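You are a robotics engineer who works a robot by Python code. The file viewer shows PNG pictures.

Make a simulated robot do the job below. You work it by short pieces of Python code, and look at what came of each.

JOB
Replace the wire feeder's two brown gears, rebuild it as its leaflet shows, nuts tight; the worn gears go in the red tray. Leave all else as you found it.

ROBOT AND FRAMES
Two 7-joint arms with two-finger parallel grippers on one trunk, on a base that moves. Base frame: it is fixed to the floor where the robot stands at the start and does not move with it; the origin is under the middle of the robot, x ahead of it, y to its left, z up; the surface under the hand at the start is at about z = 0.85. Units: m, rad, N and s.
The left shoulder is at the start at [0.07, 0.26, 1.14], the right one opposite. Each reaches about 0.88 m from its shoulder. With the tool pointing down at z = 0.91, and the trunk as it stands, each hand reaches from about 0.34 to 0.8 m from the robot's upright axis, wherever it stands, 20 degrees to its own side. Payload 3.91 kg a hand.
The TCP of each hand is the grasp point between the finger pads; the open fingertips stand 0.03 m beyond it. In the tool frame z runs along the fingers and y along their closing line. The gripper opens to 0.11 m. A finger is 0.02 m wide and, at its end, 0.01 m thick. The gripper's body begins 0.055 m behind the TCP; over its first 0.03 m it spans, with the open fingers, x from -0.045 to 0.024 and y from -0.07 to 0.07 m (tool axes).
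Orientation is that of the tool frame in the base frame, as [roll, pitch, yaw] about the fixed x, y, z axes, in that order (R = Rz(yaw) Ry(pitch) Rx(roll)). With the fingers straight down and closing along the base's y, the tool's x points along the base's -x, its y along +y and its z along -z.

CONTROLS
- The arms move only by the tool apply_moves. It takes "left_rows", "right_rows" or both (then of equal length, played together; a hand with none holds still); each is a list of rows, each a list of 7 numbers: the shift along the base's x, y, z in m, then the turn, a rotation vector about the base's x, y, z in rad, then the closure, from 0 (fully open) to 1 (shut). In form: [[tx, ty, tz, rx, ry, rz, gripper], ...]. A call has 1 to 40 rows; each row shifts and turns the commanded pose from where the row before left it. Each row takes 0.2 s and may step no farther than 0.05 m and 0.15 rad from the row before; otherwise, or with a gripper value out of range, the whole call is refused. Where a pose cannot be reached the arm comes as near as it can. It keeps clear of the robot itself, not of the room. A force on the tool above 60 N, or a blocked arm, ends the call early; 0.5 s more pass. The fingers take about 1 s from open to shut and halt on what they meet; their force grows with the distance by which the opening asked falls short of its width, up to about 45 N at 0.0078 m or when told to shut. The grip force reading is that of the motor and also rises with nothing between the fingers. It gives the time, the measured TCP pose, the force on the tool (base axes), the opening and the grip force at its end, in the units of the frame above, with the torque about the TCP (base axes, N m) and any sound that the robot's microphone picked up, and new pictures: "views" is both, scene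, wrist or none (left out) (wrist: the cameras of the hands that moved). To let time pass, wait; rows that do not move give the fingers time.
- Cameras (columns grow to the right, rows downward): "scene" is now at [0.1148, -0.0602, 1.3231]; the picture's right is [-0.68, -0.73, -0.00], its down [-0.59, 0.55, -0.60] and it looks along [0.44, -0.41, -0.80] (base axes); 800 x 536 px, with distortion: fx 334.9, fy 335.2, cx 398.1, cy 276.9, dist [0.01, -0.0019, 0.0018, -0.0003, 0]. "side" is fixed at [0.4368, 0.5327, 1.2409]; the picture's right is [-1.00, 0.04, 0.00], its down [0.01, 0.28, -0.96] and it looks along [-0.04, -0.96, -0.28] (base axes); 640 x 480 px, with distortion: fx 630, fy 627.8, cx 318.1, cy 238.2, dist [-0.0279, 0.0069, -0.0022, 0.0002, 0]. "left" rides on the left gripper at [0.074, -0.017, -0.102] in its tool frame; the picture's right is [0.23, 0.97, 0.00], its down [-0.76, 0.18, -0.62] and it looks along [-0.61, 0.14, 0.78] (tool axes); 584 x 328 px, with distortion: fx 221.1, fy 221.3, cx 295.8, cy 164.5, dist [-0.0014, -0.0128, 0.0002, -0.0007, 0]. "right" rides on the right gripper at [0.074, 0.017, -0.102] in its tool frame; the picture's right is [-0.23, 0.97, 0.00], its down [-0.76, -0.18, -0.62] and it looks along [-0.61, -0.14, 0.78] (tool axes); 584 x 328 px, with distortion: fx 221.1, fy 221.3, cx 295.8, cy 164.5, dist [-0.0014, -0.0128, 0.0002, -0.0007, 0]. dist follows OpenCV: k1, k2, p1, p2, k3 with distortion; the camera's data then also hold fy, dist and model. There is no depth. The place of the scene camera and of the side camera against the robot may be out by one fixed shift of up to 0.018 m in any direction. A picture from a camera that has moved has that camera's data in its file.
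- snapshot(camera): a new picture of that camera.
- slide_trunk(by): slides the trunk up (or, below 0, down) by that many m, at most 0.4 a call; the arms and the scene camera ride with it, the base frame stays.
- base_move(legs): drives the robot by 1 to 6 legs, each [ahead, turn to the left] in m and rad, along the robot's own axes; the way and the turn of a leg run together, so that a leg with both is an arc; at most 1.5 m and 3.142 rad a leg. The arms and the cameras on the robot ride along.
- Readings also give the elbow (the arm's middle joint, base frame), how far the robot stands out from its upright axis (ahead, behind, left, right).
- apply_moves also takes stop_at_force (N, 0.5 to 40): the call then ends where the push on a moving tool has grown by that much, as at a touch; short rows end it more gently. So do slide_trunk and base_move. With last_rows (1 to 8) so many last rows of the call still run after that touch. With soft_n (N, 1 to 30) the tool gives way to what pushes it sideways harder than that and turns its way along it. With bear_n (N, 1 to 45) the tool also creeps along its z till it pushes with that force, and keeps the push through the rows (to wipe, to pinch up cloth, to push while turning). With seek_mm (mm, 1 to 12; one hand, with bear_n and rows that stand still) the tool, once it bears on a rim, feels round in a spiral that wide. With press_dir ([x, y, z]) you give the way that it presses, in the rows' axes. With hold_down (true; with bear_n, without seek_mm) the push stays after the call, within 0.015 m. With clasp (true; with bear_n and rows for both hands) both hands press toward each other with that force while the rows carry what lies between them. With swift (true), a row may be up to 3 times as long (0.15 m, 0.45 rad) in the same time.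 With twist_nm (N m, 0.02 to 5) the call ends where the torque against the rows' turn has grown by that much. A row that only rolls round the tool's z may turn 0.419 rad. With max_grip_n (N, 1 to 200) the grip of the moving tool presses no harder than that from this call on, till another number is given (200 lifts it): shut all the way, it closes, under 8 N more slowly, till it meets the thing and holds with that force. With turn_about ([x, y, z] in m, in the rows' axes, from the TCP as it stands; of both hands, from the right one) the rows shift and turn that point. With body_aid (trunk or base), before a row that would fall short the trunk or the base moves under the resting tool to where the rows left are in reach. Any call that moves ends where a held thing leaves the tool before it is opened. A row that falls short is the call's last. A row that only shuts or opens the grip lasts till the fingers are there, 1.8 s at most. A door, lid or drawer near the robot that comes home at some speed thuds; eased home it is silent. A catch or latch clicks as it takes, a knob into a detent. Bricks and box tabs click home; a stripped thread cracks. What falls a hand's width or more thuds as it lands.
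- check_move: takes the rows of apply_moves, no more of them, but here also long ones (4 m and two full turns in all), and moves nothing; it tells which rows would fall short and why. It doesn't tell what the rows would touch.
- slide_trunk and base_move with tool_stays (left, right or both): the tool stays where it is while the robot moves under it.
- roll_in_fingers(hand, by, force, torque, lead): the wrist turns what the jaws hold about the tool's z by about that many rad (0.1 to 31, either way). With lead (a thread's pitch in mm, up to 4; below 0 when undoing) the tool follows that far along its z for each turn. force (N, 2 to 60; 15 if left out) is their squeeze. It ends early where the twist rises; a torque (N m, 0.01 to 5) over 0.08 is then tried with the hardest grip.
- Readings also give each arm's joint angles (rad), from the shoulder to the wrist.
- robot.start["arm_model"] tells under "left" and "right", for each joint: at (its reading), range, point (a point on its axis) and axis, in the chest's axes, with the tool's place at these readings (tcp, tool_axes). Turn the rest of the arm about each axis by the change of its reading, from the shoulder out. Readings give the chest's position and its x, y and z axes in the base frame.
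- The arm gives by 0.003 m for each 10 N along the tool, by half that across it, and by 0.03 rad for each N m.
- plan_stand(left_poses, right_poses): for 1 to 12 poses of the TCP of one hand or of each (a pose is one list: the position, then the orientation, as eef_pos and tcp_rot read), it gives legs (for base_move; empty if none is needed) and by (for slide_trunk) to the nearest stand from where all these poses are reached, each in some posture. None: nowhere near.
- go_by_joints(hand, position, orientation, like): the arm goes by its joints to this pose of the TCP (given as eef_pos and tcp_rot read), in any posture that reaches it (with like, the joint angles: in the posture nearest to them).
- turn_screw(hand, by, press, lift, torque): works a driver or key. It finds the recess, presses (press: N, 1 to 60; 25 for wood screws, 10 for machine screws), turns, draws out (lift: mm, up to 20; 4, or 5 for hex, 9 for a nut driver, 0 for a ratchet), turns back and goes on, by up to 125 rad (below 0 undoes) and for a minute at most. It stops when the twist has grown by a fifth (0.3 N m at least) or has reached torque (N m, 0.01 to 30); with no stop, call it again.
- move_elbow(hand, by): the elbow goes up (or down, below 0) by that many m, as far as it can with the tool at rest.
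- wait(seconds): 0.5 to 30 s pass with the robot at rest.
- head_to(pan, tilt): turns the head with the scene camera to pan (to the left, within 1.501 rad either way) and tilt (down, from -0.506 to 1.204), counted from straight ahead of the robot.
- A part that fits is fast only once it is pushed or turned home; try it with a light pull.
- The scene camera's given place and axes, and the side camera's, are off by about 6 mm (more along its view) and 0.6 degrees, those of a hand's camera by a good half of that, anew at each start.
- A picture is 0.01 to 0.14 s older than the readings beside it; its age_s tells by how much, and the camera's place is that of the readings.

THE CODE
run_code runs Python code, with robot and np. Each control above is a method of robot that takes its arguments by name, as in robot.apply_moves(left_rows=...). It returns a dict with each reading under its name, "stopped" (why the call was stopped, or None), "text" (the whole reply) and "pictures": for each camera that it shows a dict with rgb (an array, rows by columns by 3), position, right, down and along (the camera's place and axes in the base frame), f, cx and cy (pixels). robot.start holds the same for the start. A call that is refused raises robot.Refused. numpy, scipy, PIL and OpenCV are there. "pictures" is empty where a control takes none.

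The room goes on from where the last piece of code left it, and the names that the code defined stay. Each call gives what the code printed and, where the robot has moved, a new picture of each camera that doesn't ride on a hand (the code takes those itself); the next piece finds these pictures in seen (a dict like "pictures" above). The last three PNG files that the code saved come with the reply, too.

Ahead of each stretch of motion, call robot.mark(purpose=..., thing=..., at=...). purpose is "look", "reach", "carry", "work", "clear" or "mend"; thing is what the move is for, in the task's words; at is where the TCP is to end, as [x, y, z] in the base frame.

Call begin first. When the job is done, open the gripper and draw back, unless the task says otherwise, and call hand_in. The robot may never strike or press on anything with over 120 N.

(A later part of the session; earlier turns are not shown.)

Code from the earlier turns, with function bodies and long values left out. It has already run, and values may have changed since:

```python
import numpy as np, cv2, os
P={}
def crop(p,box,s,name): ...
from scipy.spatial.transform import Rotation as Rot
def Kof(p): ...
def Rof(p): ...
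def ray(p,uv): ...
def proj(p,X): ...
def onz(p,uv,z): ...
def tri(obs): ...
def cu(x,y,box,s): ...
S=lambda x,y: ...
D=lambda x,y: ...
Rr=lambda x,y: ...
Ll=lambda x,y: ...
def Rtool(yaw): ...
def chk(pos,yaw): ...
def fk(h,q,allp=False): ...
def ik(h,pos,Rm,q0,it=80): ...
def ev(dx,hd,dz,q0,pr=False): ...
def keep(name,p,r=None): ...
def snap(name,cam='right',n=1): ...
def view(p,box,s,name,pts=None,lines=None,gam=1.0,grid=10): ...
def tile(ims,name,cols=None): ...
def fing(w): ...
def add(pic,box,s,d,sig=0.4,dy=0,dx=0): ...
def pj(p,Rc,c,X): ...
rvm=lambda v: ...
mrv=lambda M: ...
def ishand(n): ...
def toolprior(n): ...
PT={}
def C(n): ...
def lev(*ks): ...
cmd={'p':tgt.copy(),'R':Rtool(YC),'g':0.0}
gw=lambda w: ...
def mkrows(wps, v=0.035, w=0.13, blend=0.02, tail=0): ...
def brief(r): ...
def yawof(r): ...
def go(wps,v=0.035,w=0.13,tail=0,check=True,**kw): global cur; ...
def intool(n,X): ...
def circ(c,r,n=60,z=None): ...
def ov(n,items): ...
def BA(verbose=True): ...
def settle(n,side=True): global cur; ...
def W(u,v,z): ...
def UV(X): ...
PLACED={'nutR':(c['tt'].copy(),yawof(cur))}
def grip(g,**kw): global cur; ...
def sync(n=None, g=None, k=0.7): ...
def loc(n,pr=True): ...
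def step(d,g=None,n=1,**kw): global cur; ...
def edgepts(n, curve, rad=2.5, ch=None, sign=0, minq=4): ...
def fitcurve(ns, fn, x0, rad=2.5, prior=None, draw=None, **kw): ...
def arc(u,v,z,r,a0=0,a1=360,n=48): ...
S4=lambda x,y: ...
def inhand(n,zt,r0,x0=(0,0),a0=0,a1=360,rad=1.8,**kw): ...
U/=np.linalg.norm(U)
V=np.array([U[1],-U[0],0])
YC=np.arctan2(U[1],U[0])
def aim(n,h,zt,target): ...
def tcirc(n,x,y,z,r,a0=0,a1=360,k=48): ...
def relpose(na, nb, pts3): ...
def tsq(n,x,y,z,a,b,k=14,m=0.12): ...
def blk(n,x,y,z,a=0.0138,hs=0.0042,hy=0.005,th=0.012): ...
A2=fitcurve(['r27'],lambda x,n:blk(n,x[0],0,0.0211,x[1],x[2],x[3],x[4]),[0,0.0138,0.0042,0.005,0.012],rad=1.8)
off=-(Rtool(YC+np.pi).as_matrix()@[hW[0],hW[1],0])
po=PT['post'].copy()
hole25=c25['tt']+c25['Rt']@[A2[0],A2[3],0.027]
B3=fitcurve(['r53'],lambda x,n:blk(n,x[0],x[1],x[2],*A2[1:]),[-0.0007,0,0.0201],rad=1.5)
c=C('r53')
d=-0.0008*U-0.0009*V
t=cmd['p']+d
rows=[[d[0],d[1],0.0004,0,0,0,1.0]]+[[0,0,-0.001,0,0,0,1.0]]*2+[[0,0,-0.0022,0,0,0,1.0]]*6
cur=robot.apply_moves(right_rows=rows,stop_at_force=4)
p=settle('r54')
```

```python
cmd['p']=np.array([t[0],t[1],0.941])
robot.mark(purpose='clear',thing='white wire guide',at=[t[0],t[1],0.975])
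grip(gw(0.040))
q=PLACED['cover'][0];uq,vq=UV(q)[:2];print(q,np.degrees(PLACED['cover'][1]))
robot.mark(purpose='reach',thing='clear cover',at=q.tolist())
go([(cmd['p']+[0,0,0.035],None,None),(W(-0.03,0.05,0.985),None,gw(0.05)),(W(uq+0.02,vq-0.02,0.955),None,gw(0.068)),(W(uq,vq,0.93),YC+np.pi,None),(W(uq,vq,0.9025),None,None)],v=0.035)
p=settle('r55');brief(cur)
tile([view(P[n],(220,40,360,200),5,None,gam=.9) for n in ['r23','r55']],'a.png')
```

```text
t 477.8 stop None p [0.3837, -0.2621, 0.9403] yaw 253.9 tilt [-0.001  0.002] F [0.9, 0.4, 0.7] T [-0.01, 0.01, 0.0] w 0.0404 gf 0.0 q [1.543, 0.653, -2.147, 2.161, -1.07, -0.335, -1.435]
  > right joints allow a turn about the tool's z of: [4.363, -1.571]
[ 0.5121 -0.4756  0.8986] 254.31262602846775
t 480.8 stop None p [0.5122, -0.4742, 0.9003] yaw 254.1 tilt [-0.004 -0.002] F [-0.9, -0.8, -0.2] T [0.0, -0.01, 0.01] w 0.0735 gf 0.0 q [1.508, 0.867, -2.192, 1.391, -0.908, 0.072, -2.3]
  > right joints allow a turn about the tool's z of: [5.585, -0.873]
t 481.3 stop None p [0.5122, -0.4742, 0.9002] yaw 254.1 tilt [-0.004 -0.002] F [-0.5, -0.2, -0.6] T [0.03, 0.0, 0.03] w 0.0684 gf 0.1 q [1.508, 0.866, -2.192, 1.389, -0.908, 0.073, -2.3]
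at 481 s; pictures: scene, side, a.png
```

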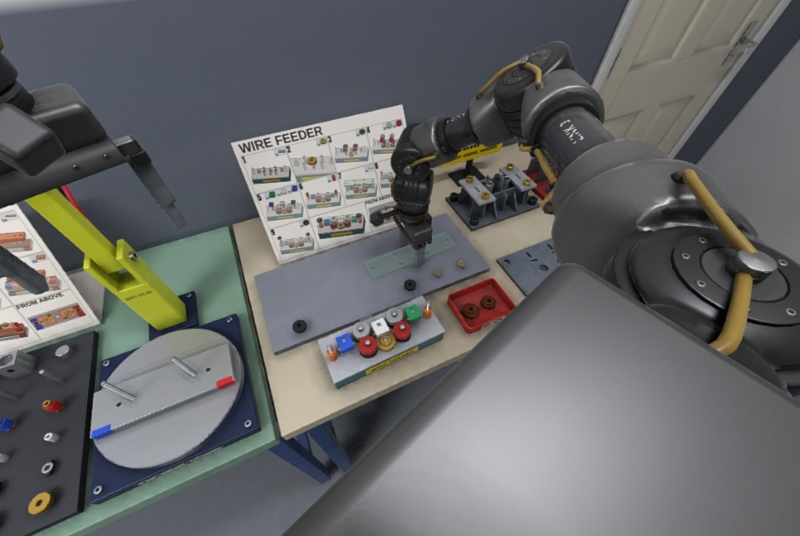

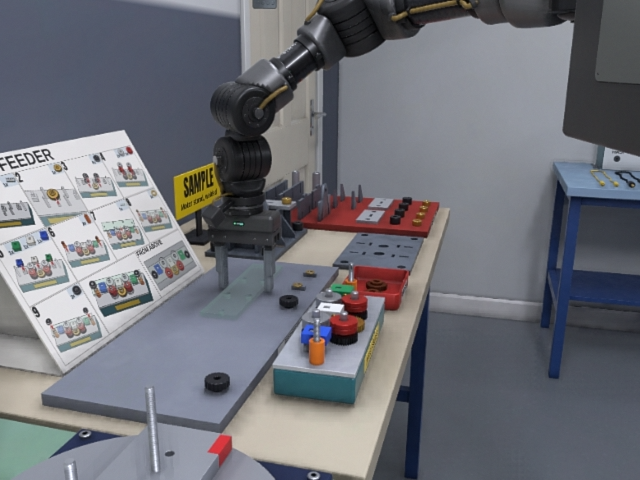

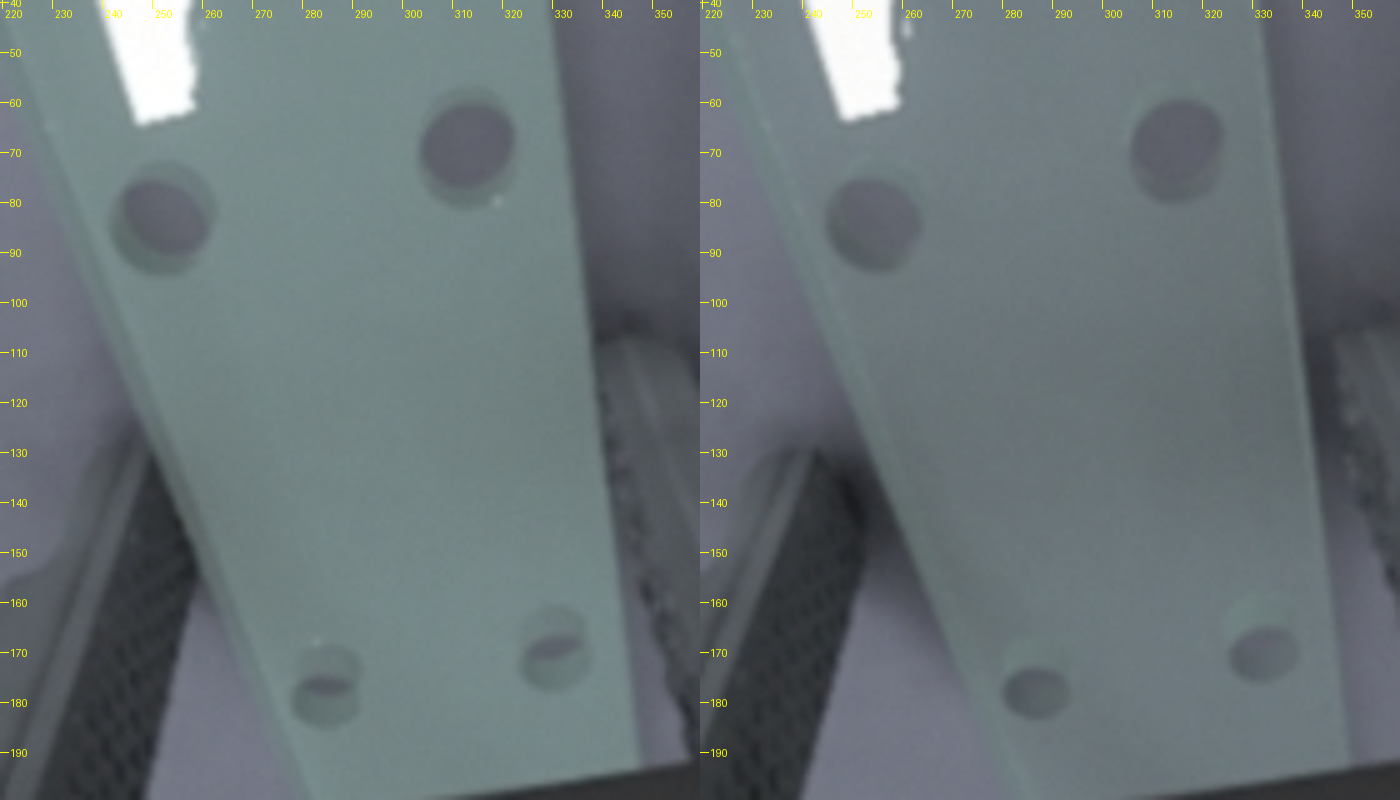

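```python
def covm(n,x,r=0.0055,hw=0.0287,edges=True):
    c=C(n);Rm=rvm([0,x[4],x[3]]);t=np.linspace(0,2*np.pi,28);Ls=[]
    for a in(-1,1):
        for b in(-1,1): Ls.append(np.c_[a*0.038+r*np.cos(t),b*0.0181+r*np.sin(t),0*t])
    s=np.linspace(-0.065,0.07,40)
    if edges: Ls.append(np.c_[s,0*s+hw,0*s])
    return [(l@Rm.T+x[:3])@c['Rt'].T+c['tt'] for l in Ls]
X23=fitcurve(['r23'],lambda x,n:covm(n,x,x[5],x[6]),[-0.0005,0,0.025,0,0,0.0055,0.0287],rad=1.3,minq=1,prior=lambda x:[(x[2]-0.025)/2e-4,x[4]/0.003])
X55=fitcurve(['r55'],lambda x,n:covm(n,x,X23[5],X23[6]),[-0.0012,0.0015,0.028,0,0],rad=2,minq=1,prior=lambda x:[x[4]/0.003])
tile([view(P[n],(220,40,360,200),5,None,gam=.9,lines=ov(n,covm(n,x,X23[5],X23[6]))) for n,x in [('r23',X23),('r55',X55)]],'a.png')
print(C('r55')['tt'],C('r23')['tt'])
```

```text
fit [-0.0005  0.      0.025   0.0043  0.0088  0.0056  0.0288] n 152 mad px 0.1
fit [-0.0011  0.0014  0.0272 -0.0016  0.0082] n 151 mad px 0.1
[ 0.5117 -0.474   0.901 ] [ 0.5121 -0.4756  0.8986]
at 481 s; pictures: a.png
```

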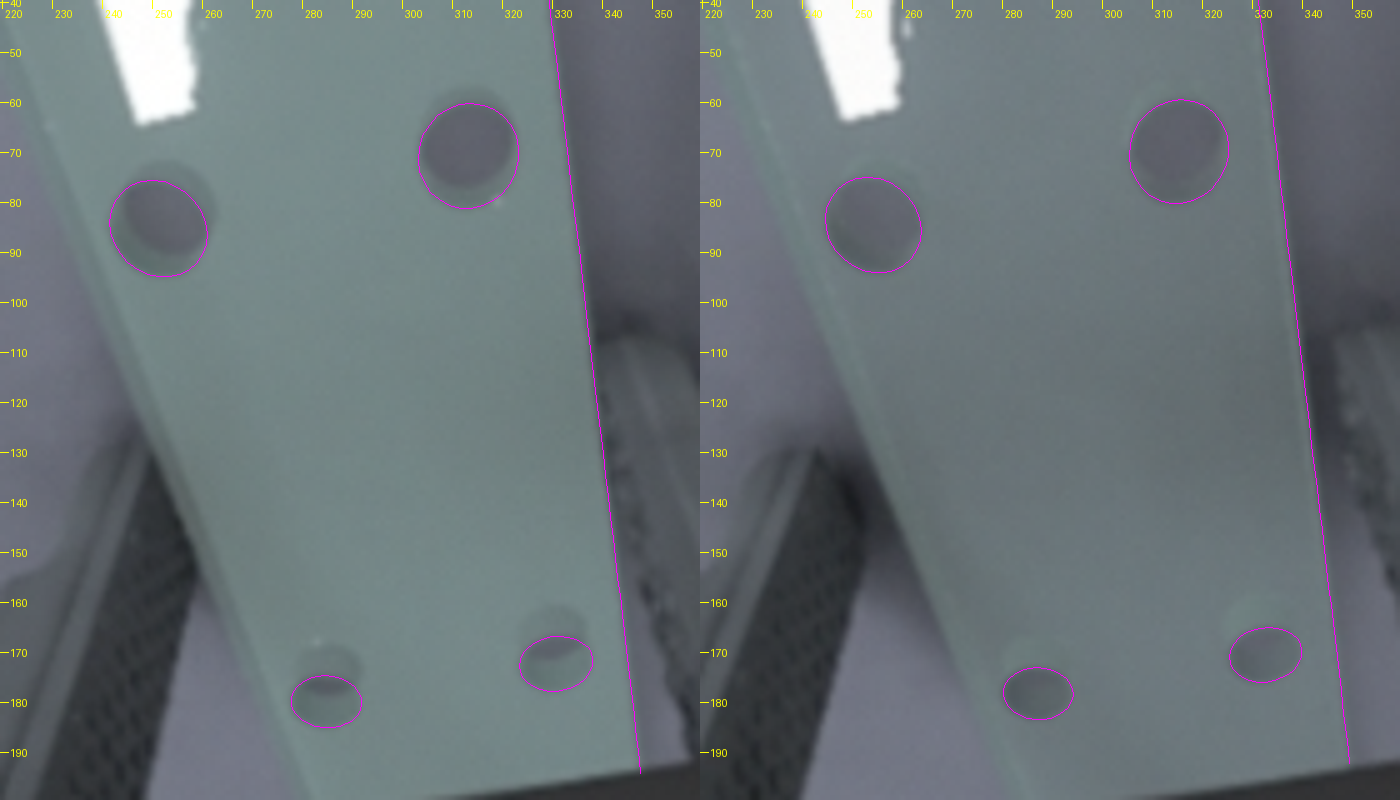

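```python
c=C('r55');d=c['Rt']@[-0.0008,0.0014,0.0021];cmd['p']=c['tt']+d
cur=robot.apply_moves(right_rows=[[*map(float,d),0,0,0,gw(0.063)],[0,0,0,0,0,0,1.0]],max_grip_n=28);cmd['g']=1.0;brief(cur)
robot.mark(purpose='carry',thing='clear cover onto the studs and axles',at=W(0,0,0.957).tolist())
go([(cmd['p']+[0,0,0.035],None,None),(W(-0.13,0.16,0.98),None,None),(W(-0.02,0.03,1.003),None,None),(W(0.0003,0.0002,0.998),YC+np.pi,None),(W(0.0003,0.0002,0.987),None,None)],v=0.03)
p=settle('r56');brief(cur)
view(p,(200,0,400,210),5.5,'a.png',pts=[proj(C('r56'),PT[k]) for k in PT],gam=.8)
tile([view(P[n],(280,240,380,350),7,None,gam=.8) for n in ['side_r22','side_r56']],'b.png')
```

```text
t 482.4 stop None p [0.513, -0.4759, 0.8998] yaw 254.1 tilt [-0.006  0.001] F [-0.8, 0.3, -0.4] T [-0.1, 0.0, 0.01] w 0.0575 gf 26.4 q [1.503, 0.862, -2.192, 1.377, -0.904, 0.08, -2.307]
  > right joints allow a turn about the tool's z of: [5.585, -0.873]
t 485.5 stop None p [0.3752, -0.262, 0.9873] yaw 254.0 tilt [-0.002 -0.001] F [0.1, 0.2, -1.3] T [0.01, 0.0, 0.0] w 0.0571 gf 26.5 q [1.627, 0.674, -2.08, 2.279, -1.171, -0.265, -1.321]
  > right joints allow a turn about the tool's z of: [4.189, -1.571]
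t 486.0 stop None p [0.377, -0.2609, 0.9873] yaw 254.0 tilt [-0.002 -0.001] F [0.3, -0.3, -1.5] T [0.01, -0.02, 0.02] w 0.0571 gf 26.1 q [1.628, 0.674, -2.08, 2.276, -1.171, -0.264, -1.323]
at 486 s; pictures: scene, side, a.png, b.png
```

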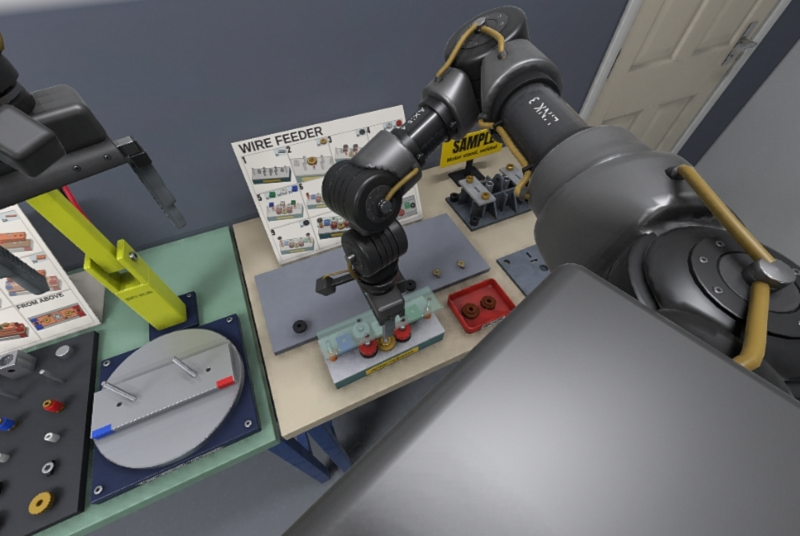

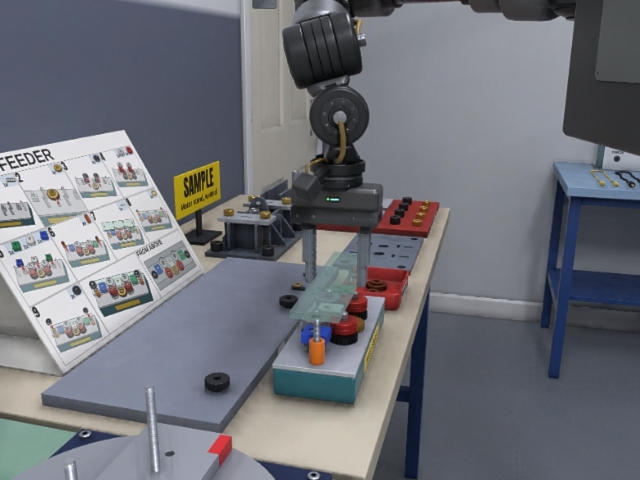

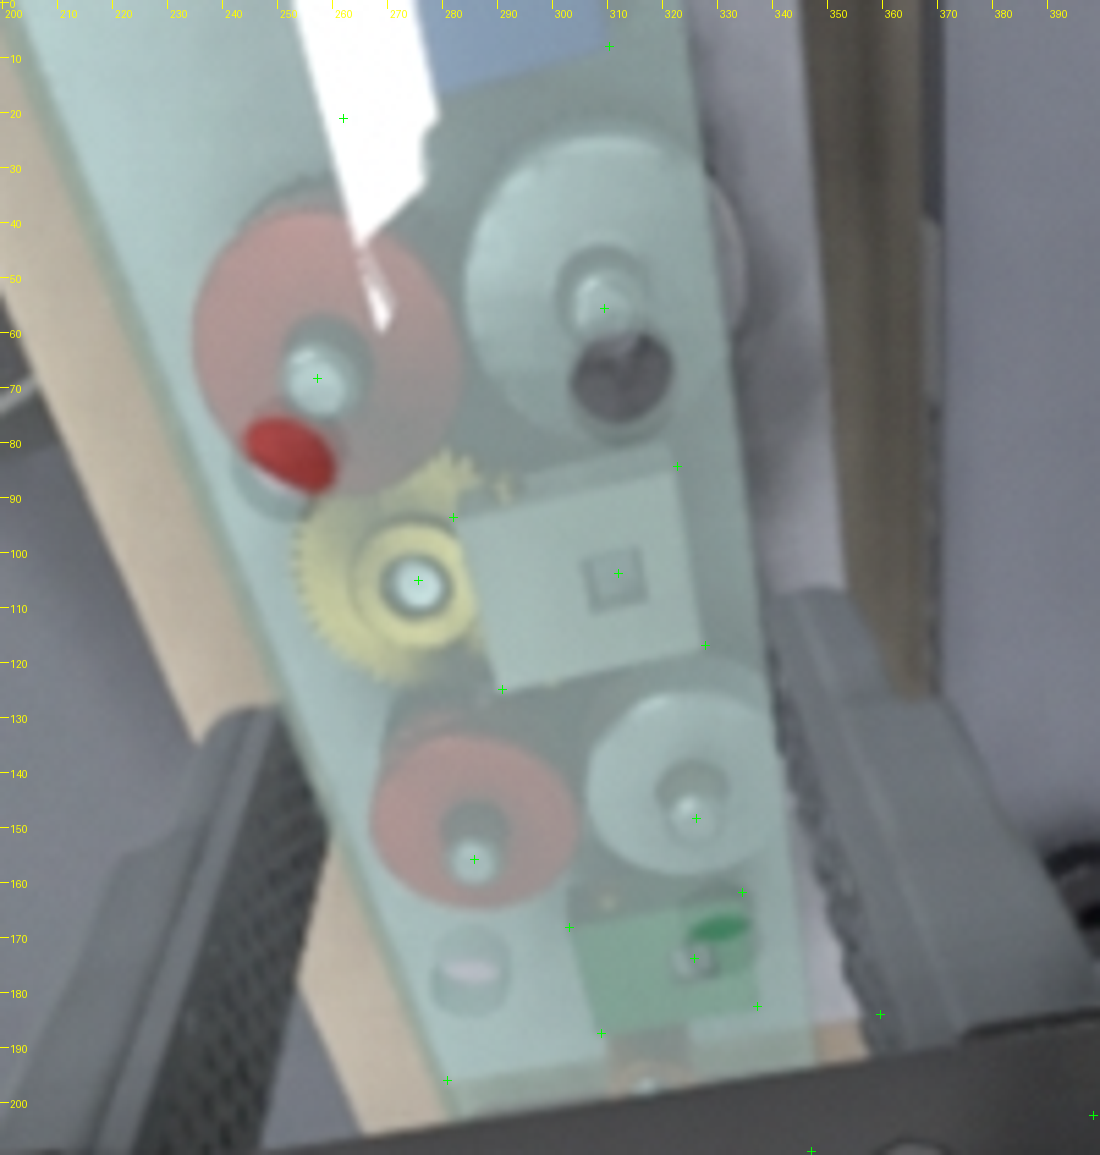

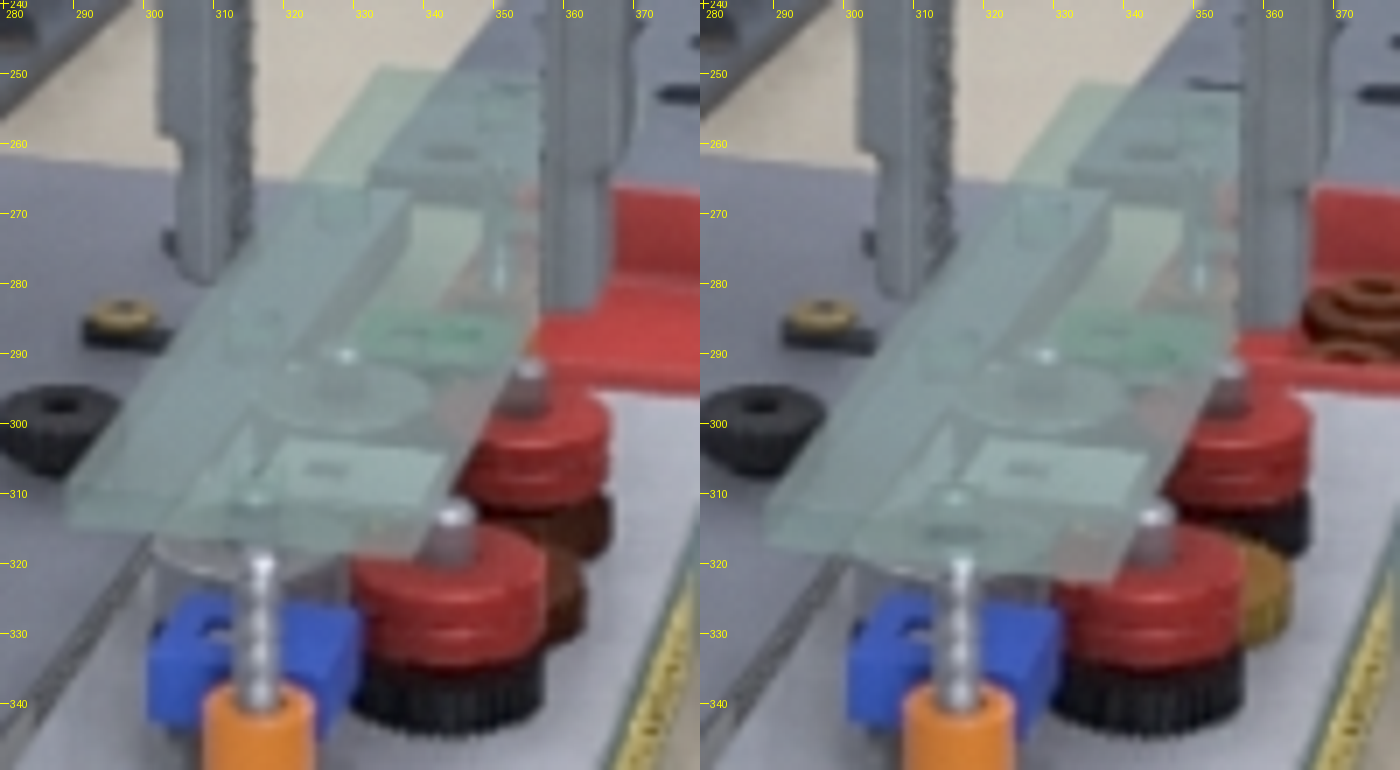

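```python
add('r56',(200,0),5.5,dict(FL=(315,381),BL=(601,309),FR=(473,861),BR=(693,817),pin=(417,585),post=(615,579),gP=(694,961)),sig=0.4);loc('r56')
add('r22',(200,0),5.5,dict(FL=(322,375),BL=(606,303),FR=(475,849),BR=(691,806),pin=(421,574),post=(617,569),gP=(693,948)),sig=0.4);loc('r22')
def covb(n,x):  # near rim of the bottom of the holes is the sharpest edge seen through them; use top rims + edge
    return covm(n,x,X23[5],X23[6])
res={}
for n in ['r21','r22','r56']:
    x=fitcurve([n],lambda x,n:covb(n,x),[-0.0005,0,0.025 if n!='r56' else 0.026,0.003,0.008],rad=1.2,minq=1,prior=lambda x:[(x[4]-0.008)/0.003]);res[n]=x
    c=C(n);Rm=c['Rt']@rvm([0,x[4],x[3]]);o=c['tt']+c['Rt']@x[:3]
    print(n,UV(o),UV(o+Rm@[0.108,0,0]),UV(o+Rm@[-0.108,0,0]))
tile([view(P[n],(220,40,360,200),5,None,gam=.9,lines=ov(n,covb(n,res[n]))) for n in ['r22','r56']],'a.png')
```

```text
r56 d [ 0.4  0.1 -0.1  0.1 -0.1 -0.1] res {'FL': [-0.0, 0.0], 'BL': [0.1, 0.3], 'FR': [-0.0, 0.0], 'BR': [0.2, 0.6], 'pin': [-0.1, -0.6], 'post': [0.2, -0.7], 'gP': [-0.2, -0.2]} tt [ 0.3766 -0.2613  0.9875] cmd [ 0.3762 -0.2605  0.987 ]
r22 d [ 0.5 -0.1 -0.  -0.  -0.1 -0.3] res {'FL': [0.3, -0.3], 'BL': [0.0, 0.5], 'FR': [-0.1, -0.0], 'BR': [0.4, 0.6], 'pin': [-0.1, -0.2], 'post': [0.1, -0.4], 'gP': [-0.5, 0.1]} tt [ 0.3763 -0.2608  0.9908] cmd [ 0.3762 -0.2605  0.987 ]
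fit [-0.0003 -0.0001  0.0251  0.0068  0.0093] n 129 mad px 0.17
r21 [0.     0.     0.9314] [0.108  0.0003 0.9318] [-0.108  -0.0003  0.931 ]
fit [-0.0007 -0.0001  0.0252  0.005   0.009 ] n 145 mad px 0.19
r22 [-0.0008  0.0003  0.9656] [0.1072 0.0004 0.9661] [-0.1088  0.0003  0.9651]
fit [-0.0006 -0.0001  0.0258  0.0016  0.0069] n 142 mad px 0.11
r56 [-0.001   0.0007  0.9617] [0.107  0.0011 0.9623] [-0.109   0.0002  0.961 ]
at 486 s; pictures: a.png
```

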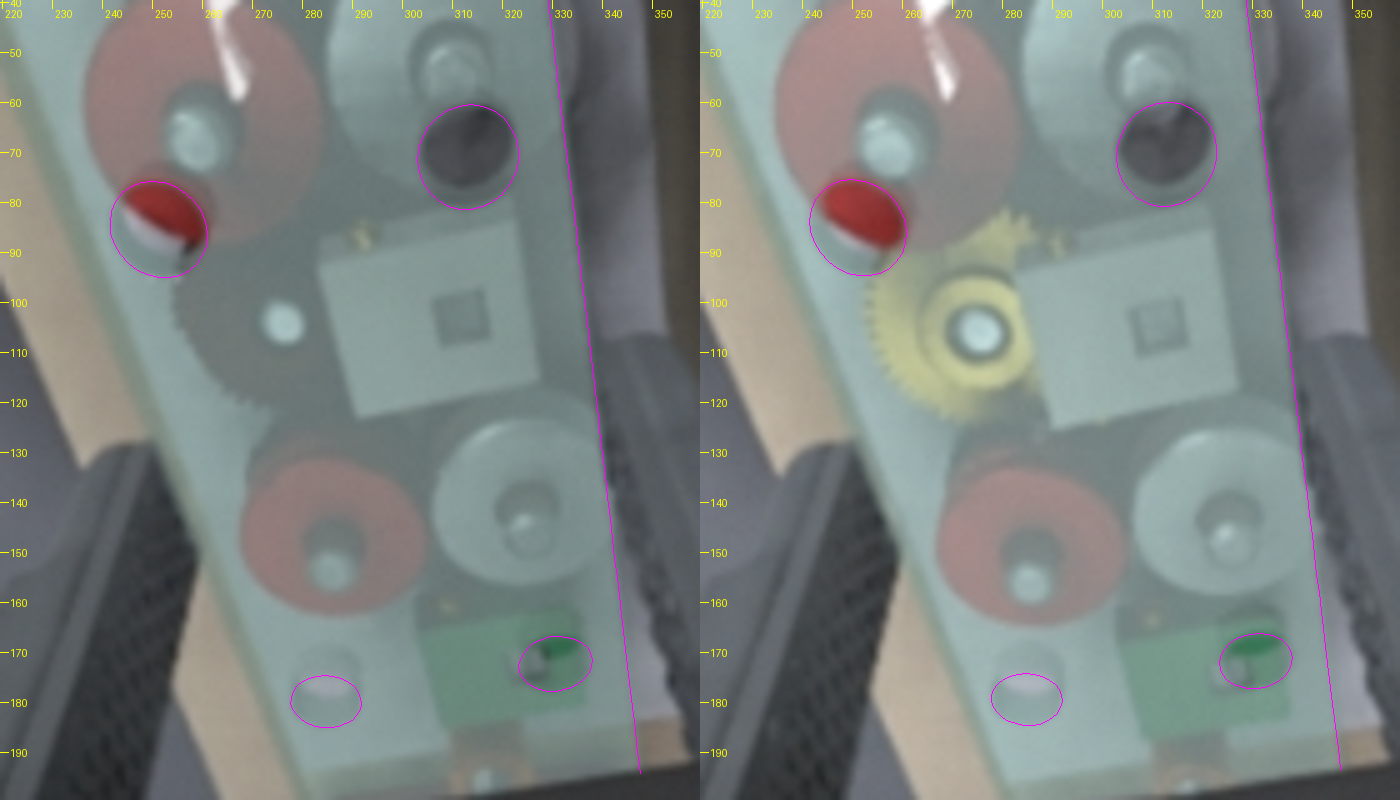

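```python
tile([view(P['r21'],(0,0,584,328),1.5,None,grid=50),view(P['r56'],(0,0,584,328),1.5,None,grid=50),view(P['side_r21'],(150,150,640,480),1.7,None,grid=50),view(P['side_r56'],(150,150,640,480),1.7,None,grid=50)],'a.png',2)
tile([view(P['scene0'],(0,0,800,536),1.2,None,grid=50),view(P['scene23'],(0,0,800,536),1.2,None,grid=50)],'b.png',2)
for n in ['r20','r21','r22','r55','r56']:
    print(n,C(n)['tt'],C(n)['Rt'][:,2])
```

```text
r20 [ 0.3741 -0.2605  0.9723] [ 0.008 -0.001 -1.   ]
r21 [ 0.3762 -0.2603  0.9565] [-0.0046 -0.0043 -1.    ]
r22 [ 0.3763 -0.2608  0.9908] [-0.0036 -0.0033 -1.    ]
r55 [ 0.5117 -0.474   0.901 ] [-0.0047 -0.0014 -1.    ]
r56 [ 0.3766 -0.2613  0.9875] [-0.0023 -0.0003 -1.    ]
at 486 s; pictures: a.png, b.png
```

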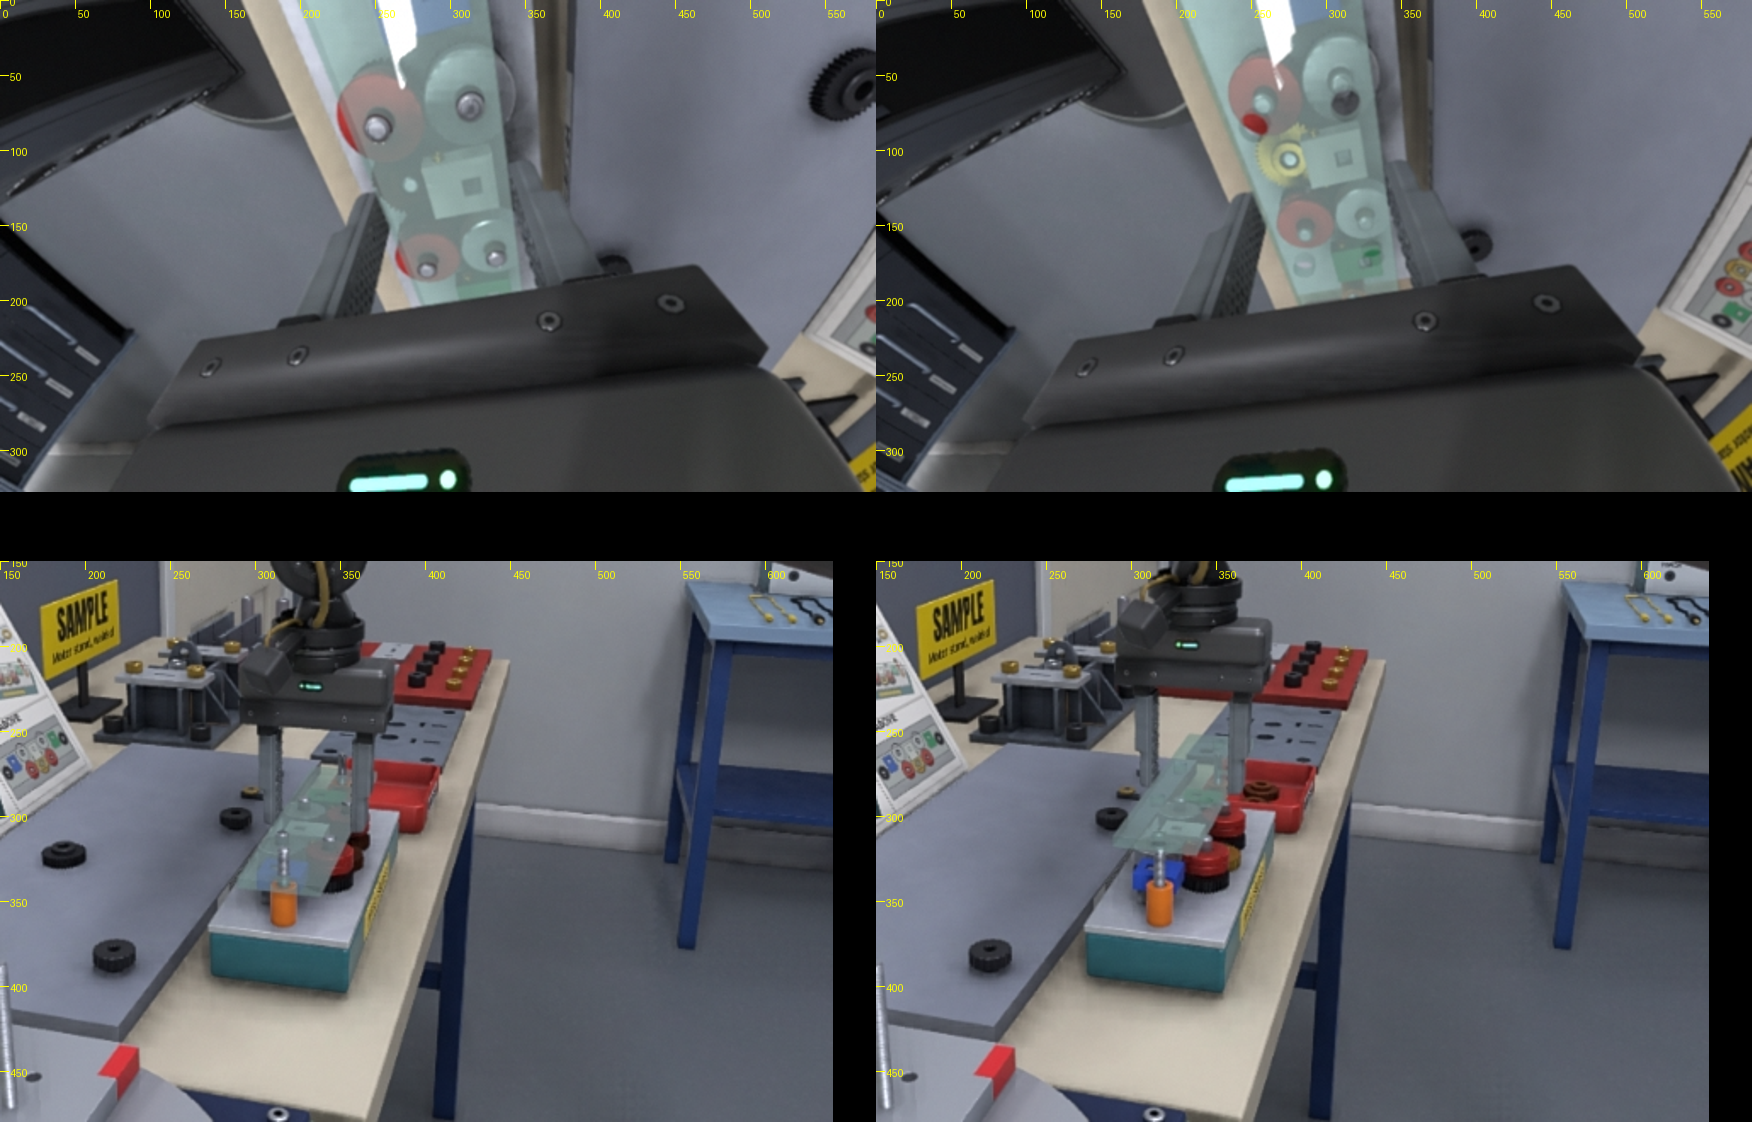

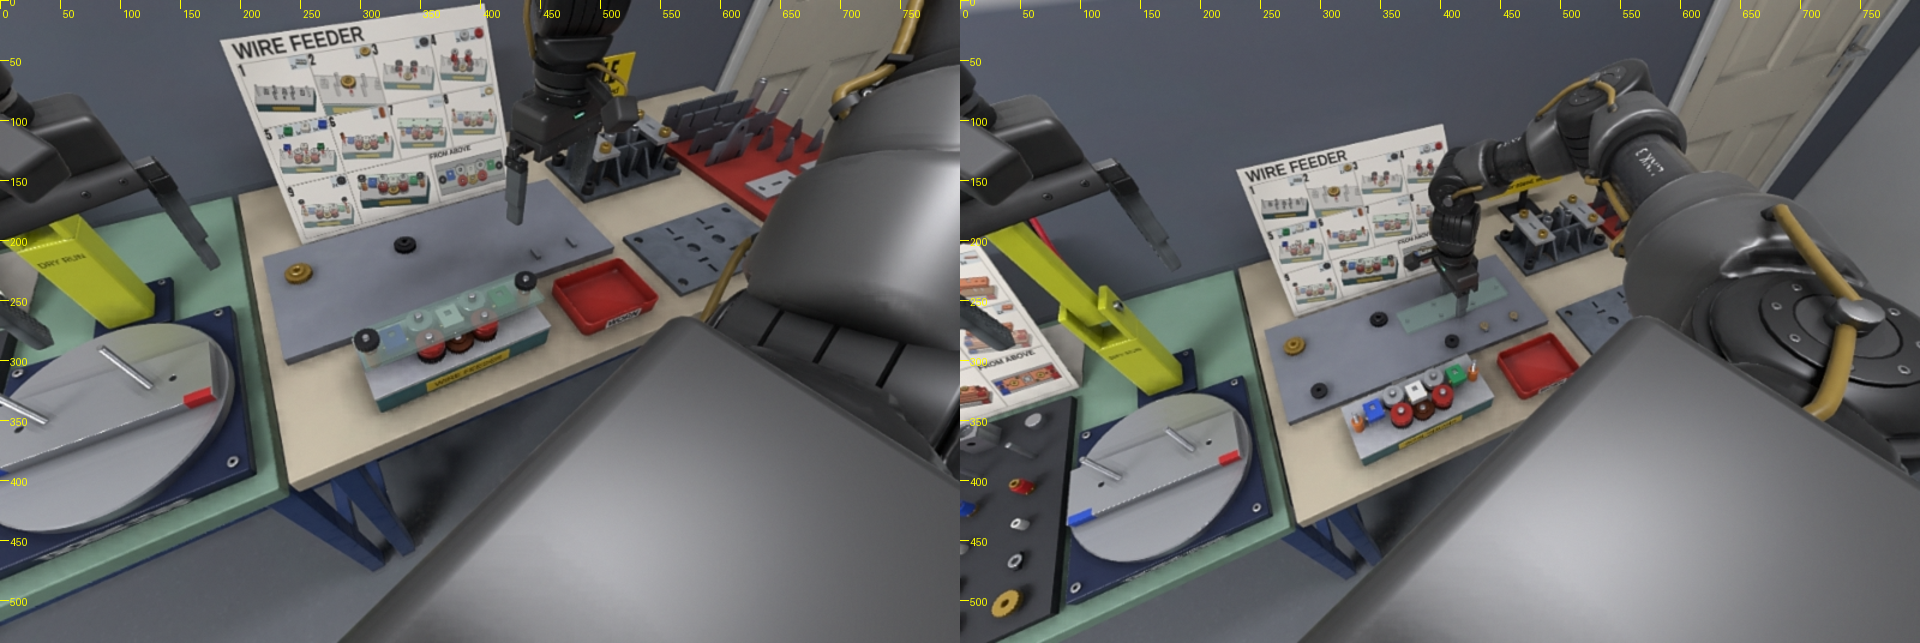

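```python
view(P['scene0'],(175,0,430,205),6,'a.png',grid=0)
view(P['r53'],(0,0,584,328),3,'b.png',grid=0)
view(P['right0'],(0,0,584,328),3,'c.png',grid=0)
```

```text
at 486 s; pictures: a.png, b.png, c.png
```

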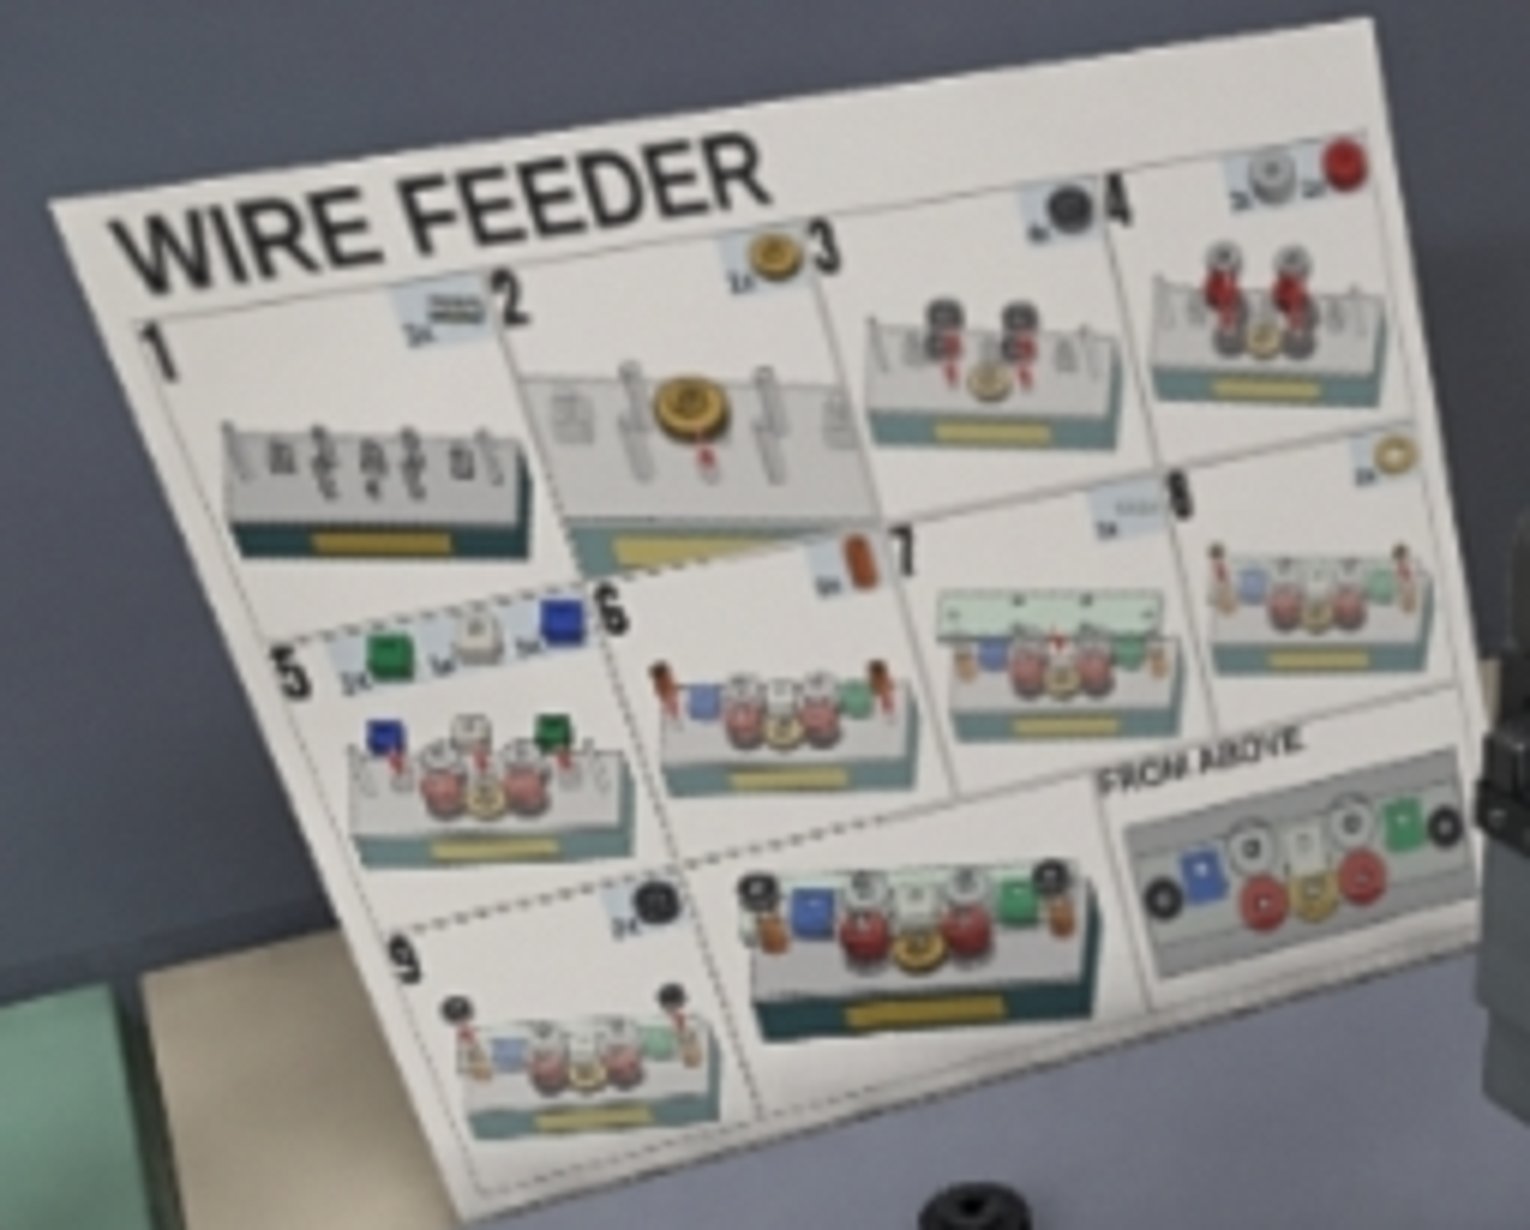

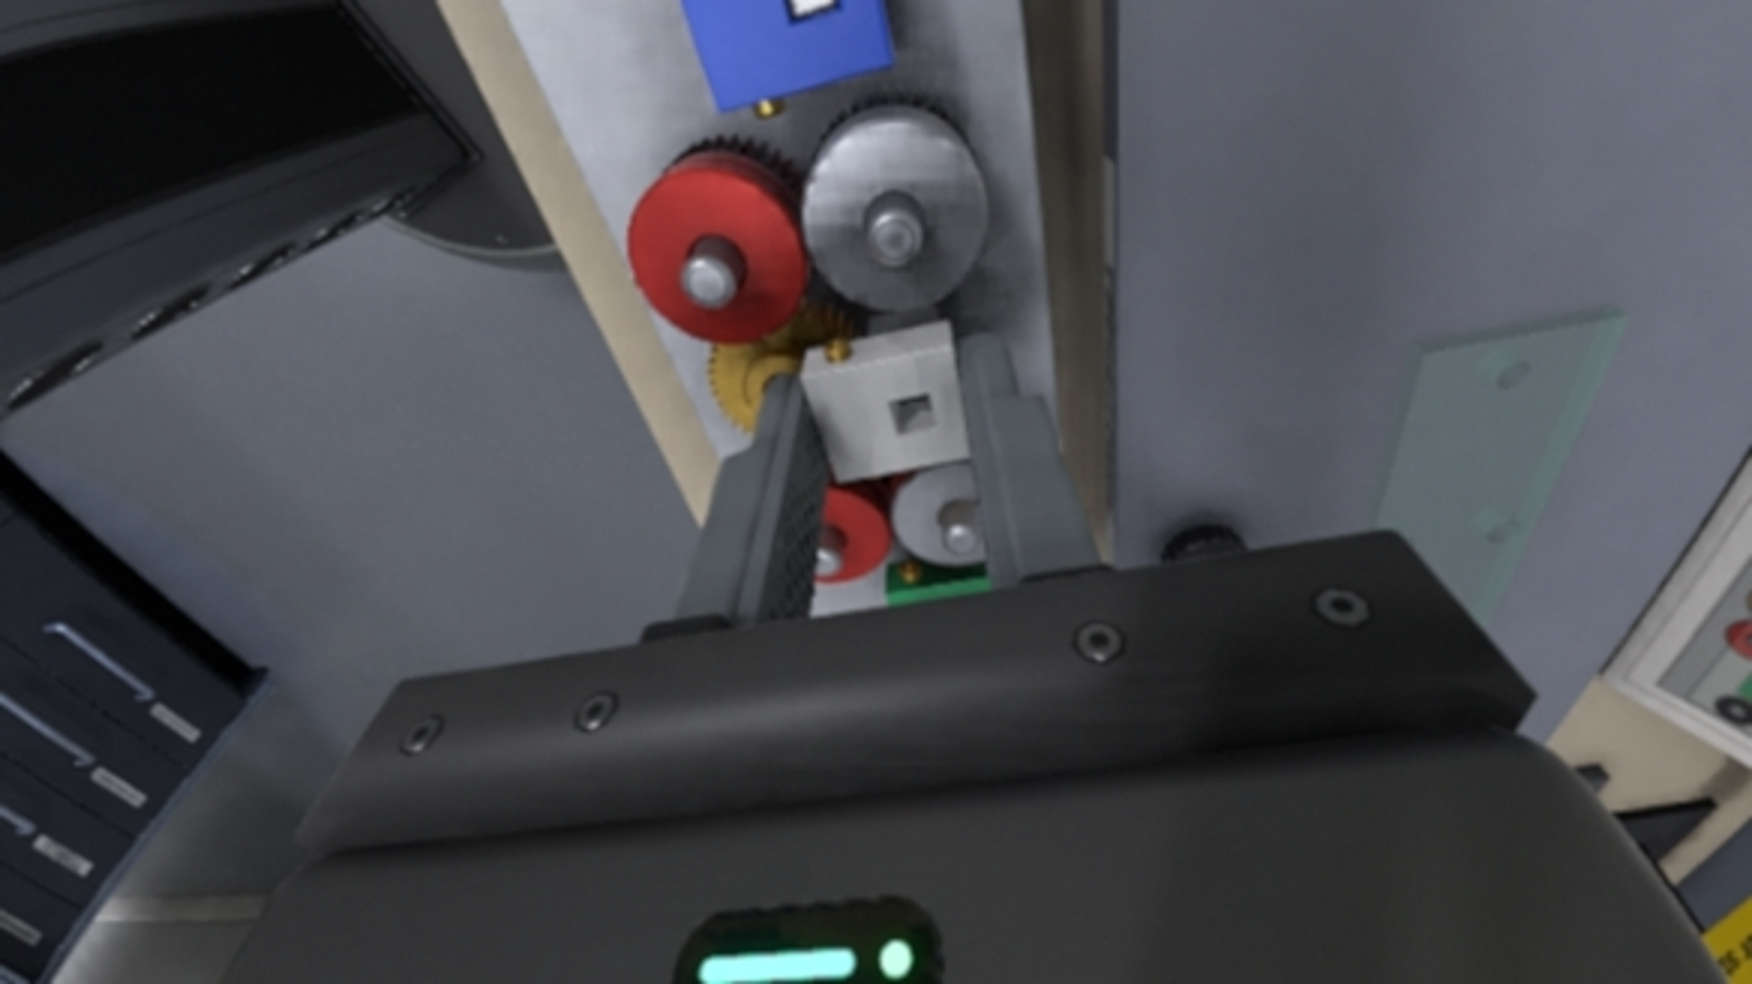

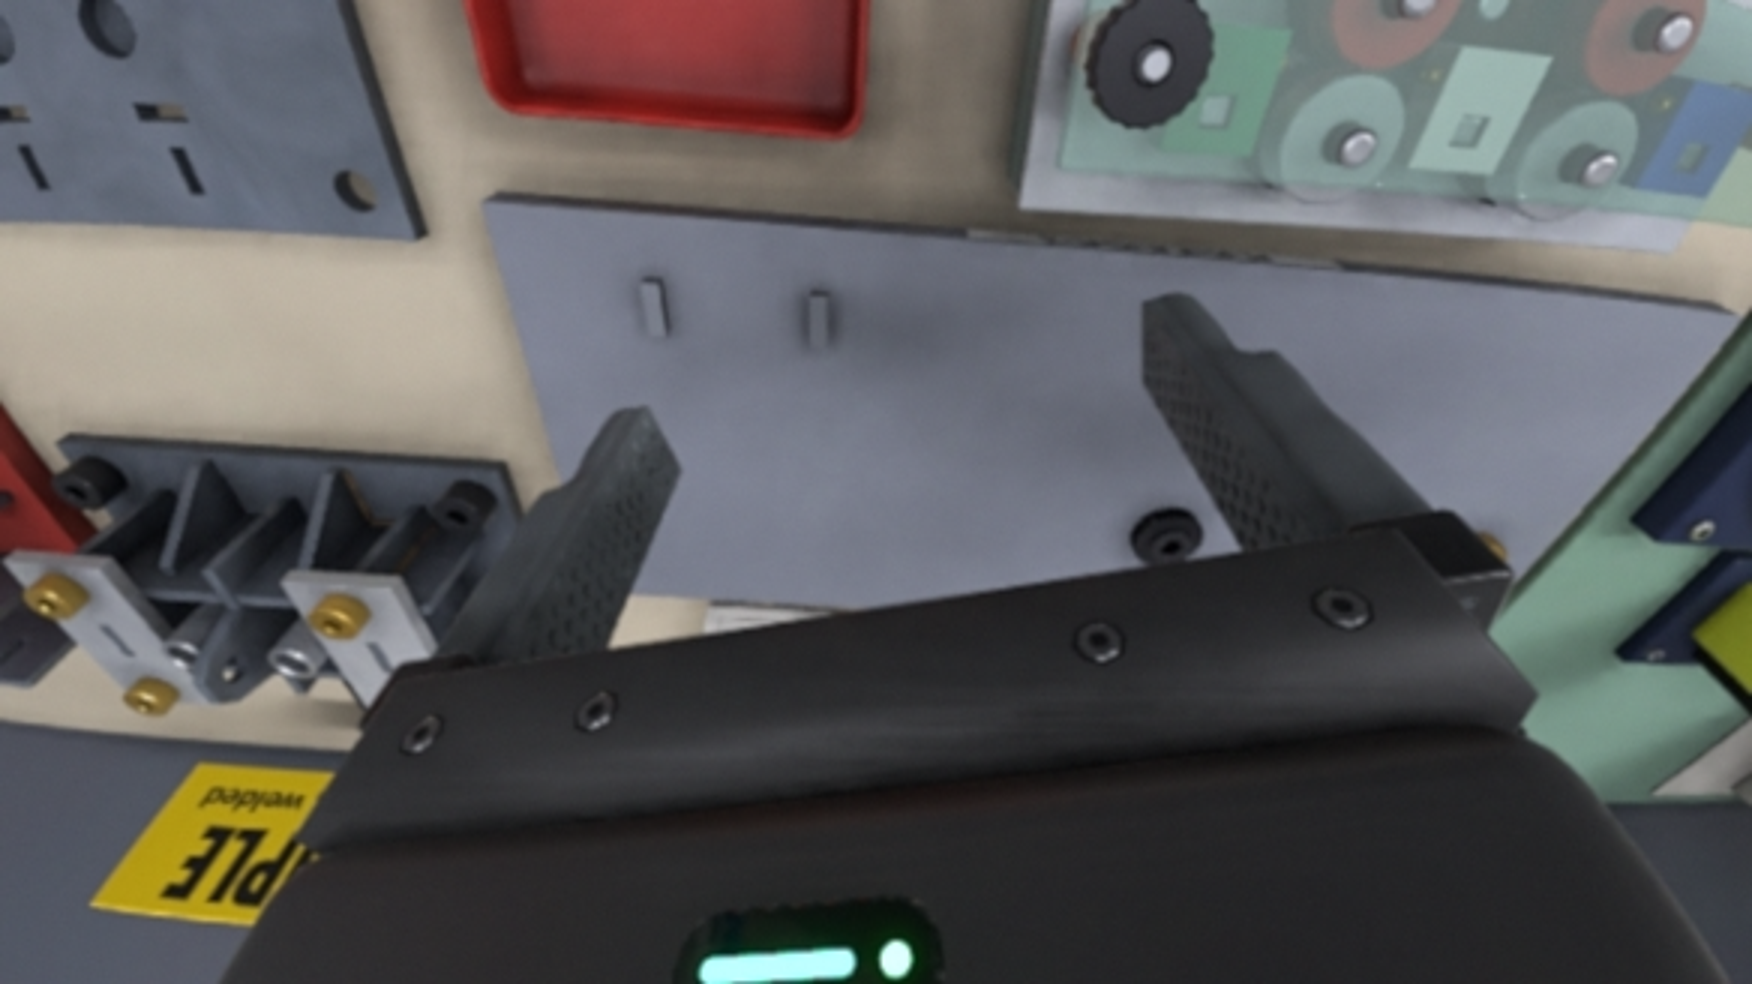

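```python
tt=C('r56')['tt'].copy();cmd['p']=tt.copy()
t=tt+0.0009*U-0.0006*V
y=yawof(cur)
yc=np.arctan2(-cmd['R'].as_matrix()[1,0],-cmd['R'].as_matrix()[0,0])
print(y,yc)
robot.mark(purpose='carry',thing='cover',at=[float(t[0]),float(t[1]),0.957])
Rn=Rot.from_rotvec([0,0,0.0025])*cmd['R']
go([([t[0],t[1],0.984],Rn,None),([t[0],t[1],0.9555],None,None)],v=0.004,stop_at_force=4)
settle('r57')
tile([view(P['r21'],(150,0,450,220),3,None,grid=50),view(P['r57'],(150,0,450,220),3,None,grid=50),view(P['side_r21'],(260,230,410,380),5,None,grid=50),view(P['side_r57'],(260,230,410,380),5,None,grid=50)],'a.png',2)
brief(cur)
```

```text
4.4325926535897935 -1.8489739871564128
t 488.3 stop None p [0.3761, -0.26, 0.9561] yaw 254.0 tilt [-0.002 -0.002] F [0.8, -0.1, 0.8] T [-0.01, 0.01, 0.02] w 0.0571 gf 25.9 q [1.548, 0.667, -2.093, 2.215, -1.138, -0.323, -1.381]
  > right joints allow a turn about the tool's z of: [4.363, -1.571]
t 488.8 stop None p [0.3761, -0.26, 0.9561] yaw 254.0 tilt [-0.002 -0.002] F [0.0, 0.1, 1.2] T [0.02, 0.08, -0.01] w 0.0571 gf 26.1 q [1.548, 0.667, -2.093, 2.215, -1.14, -0.323, -1.381]
at 489 s; pictures: scene, side, a.png
```

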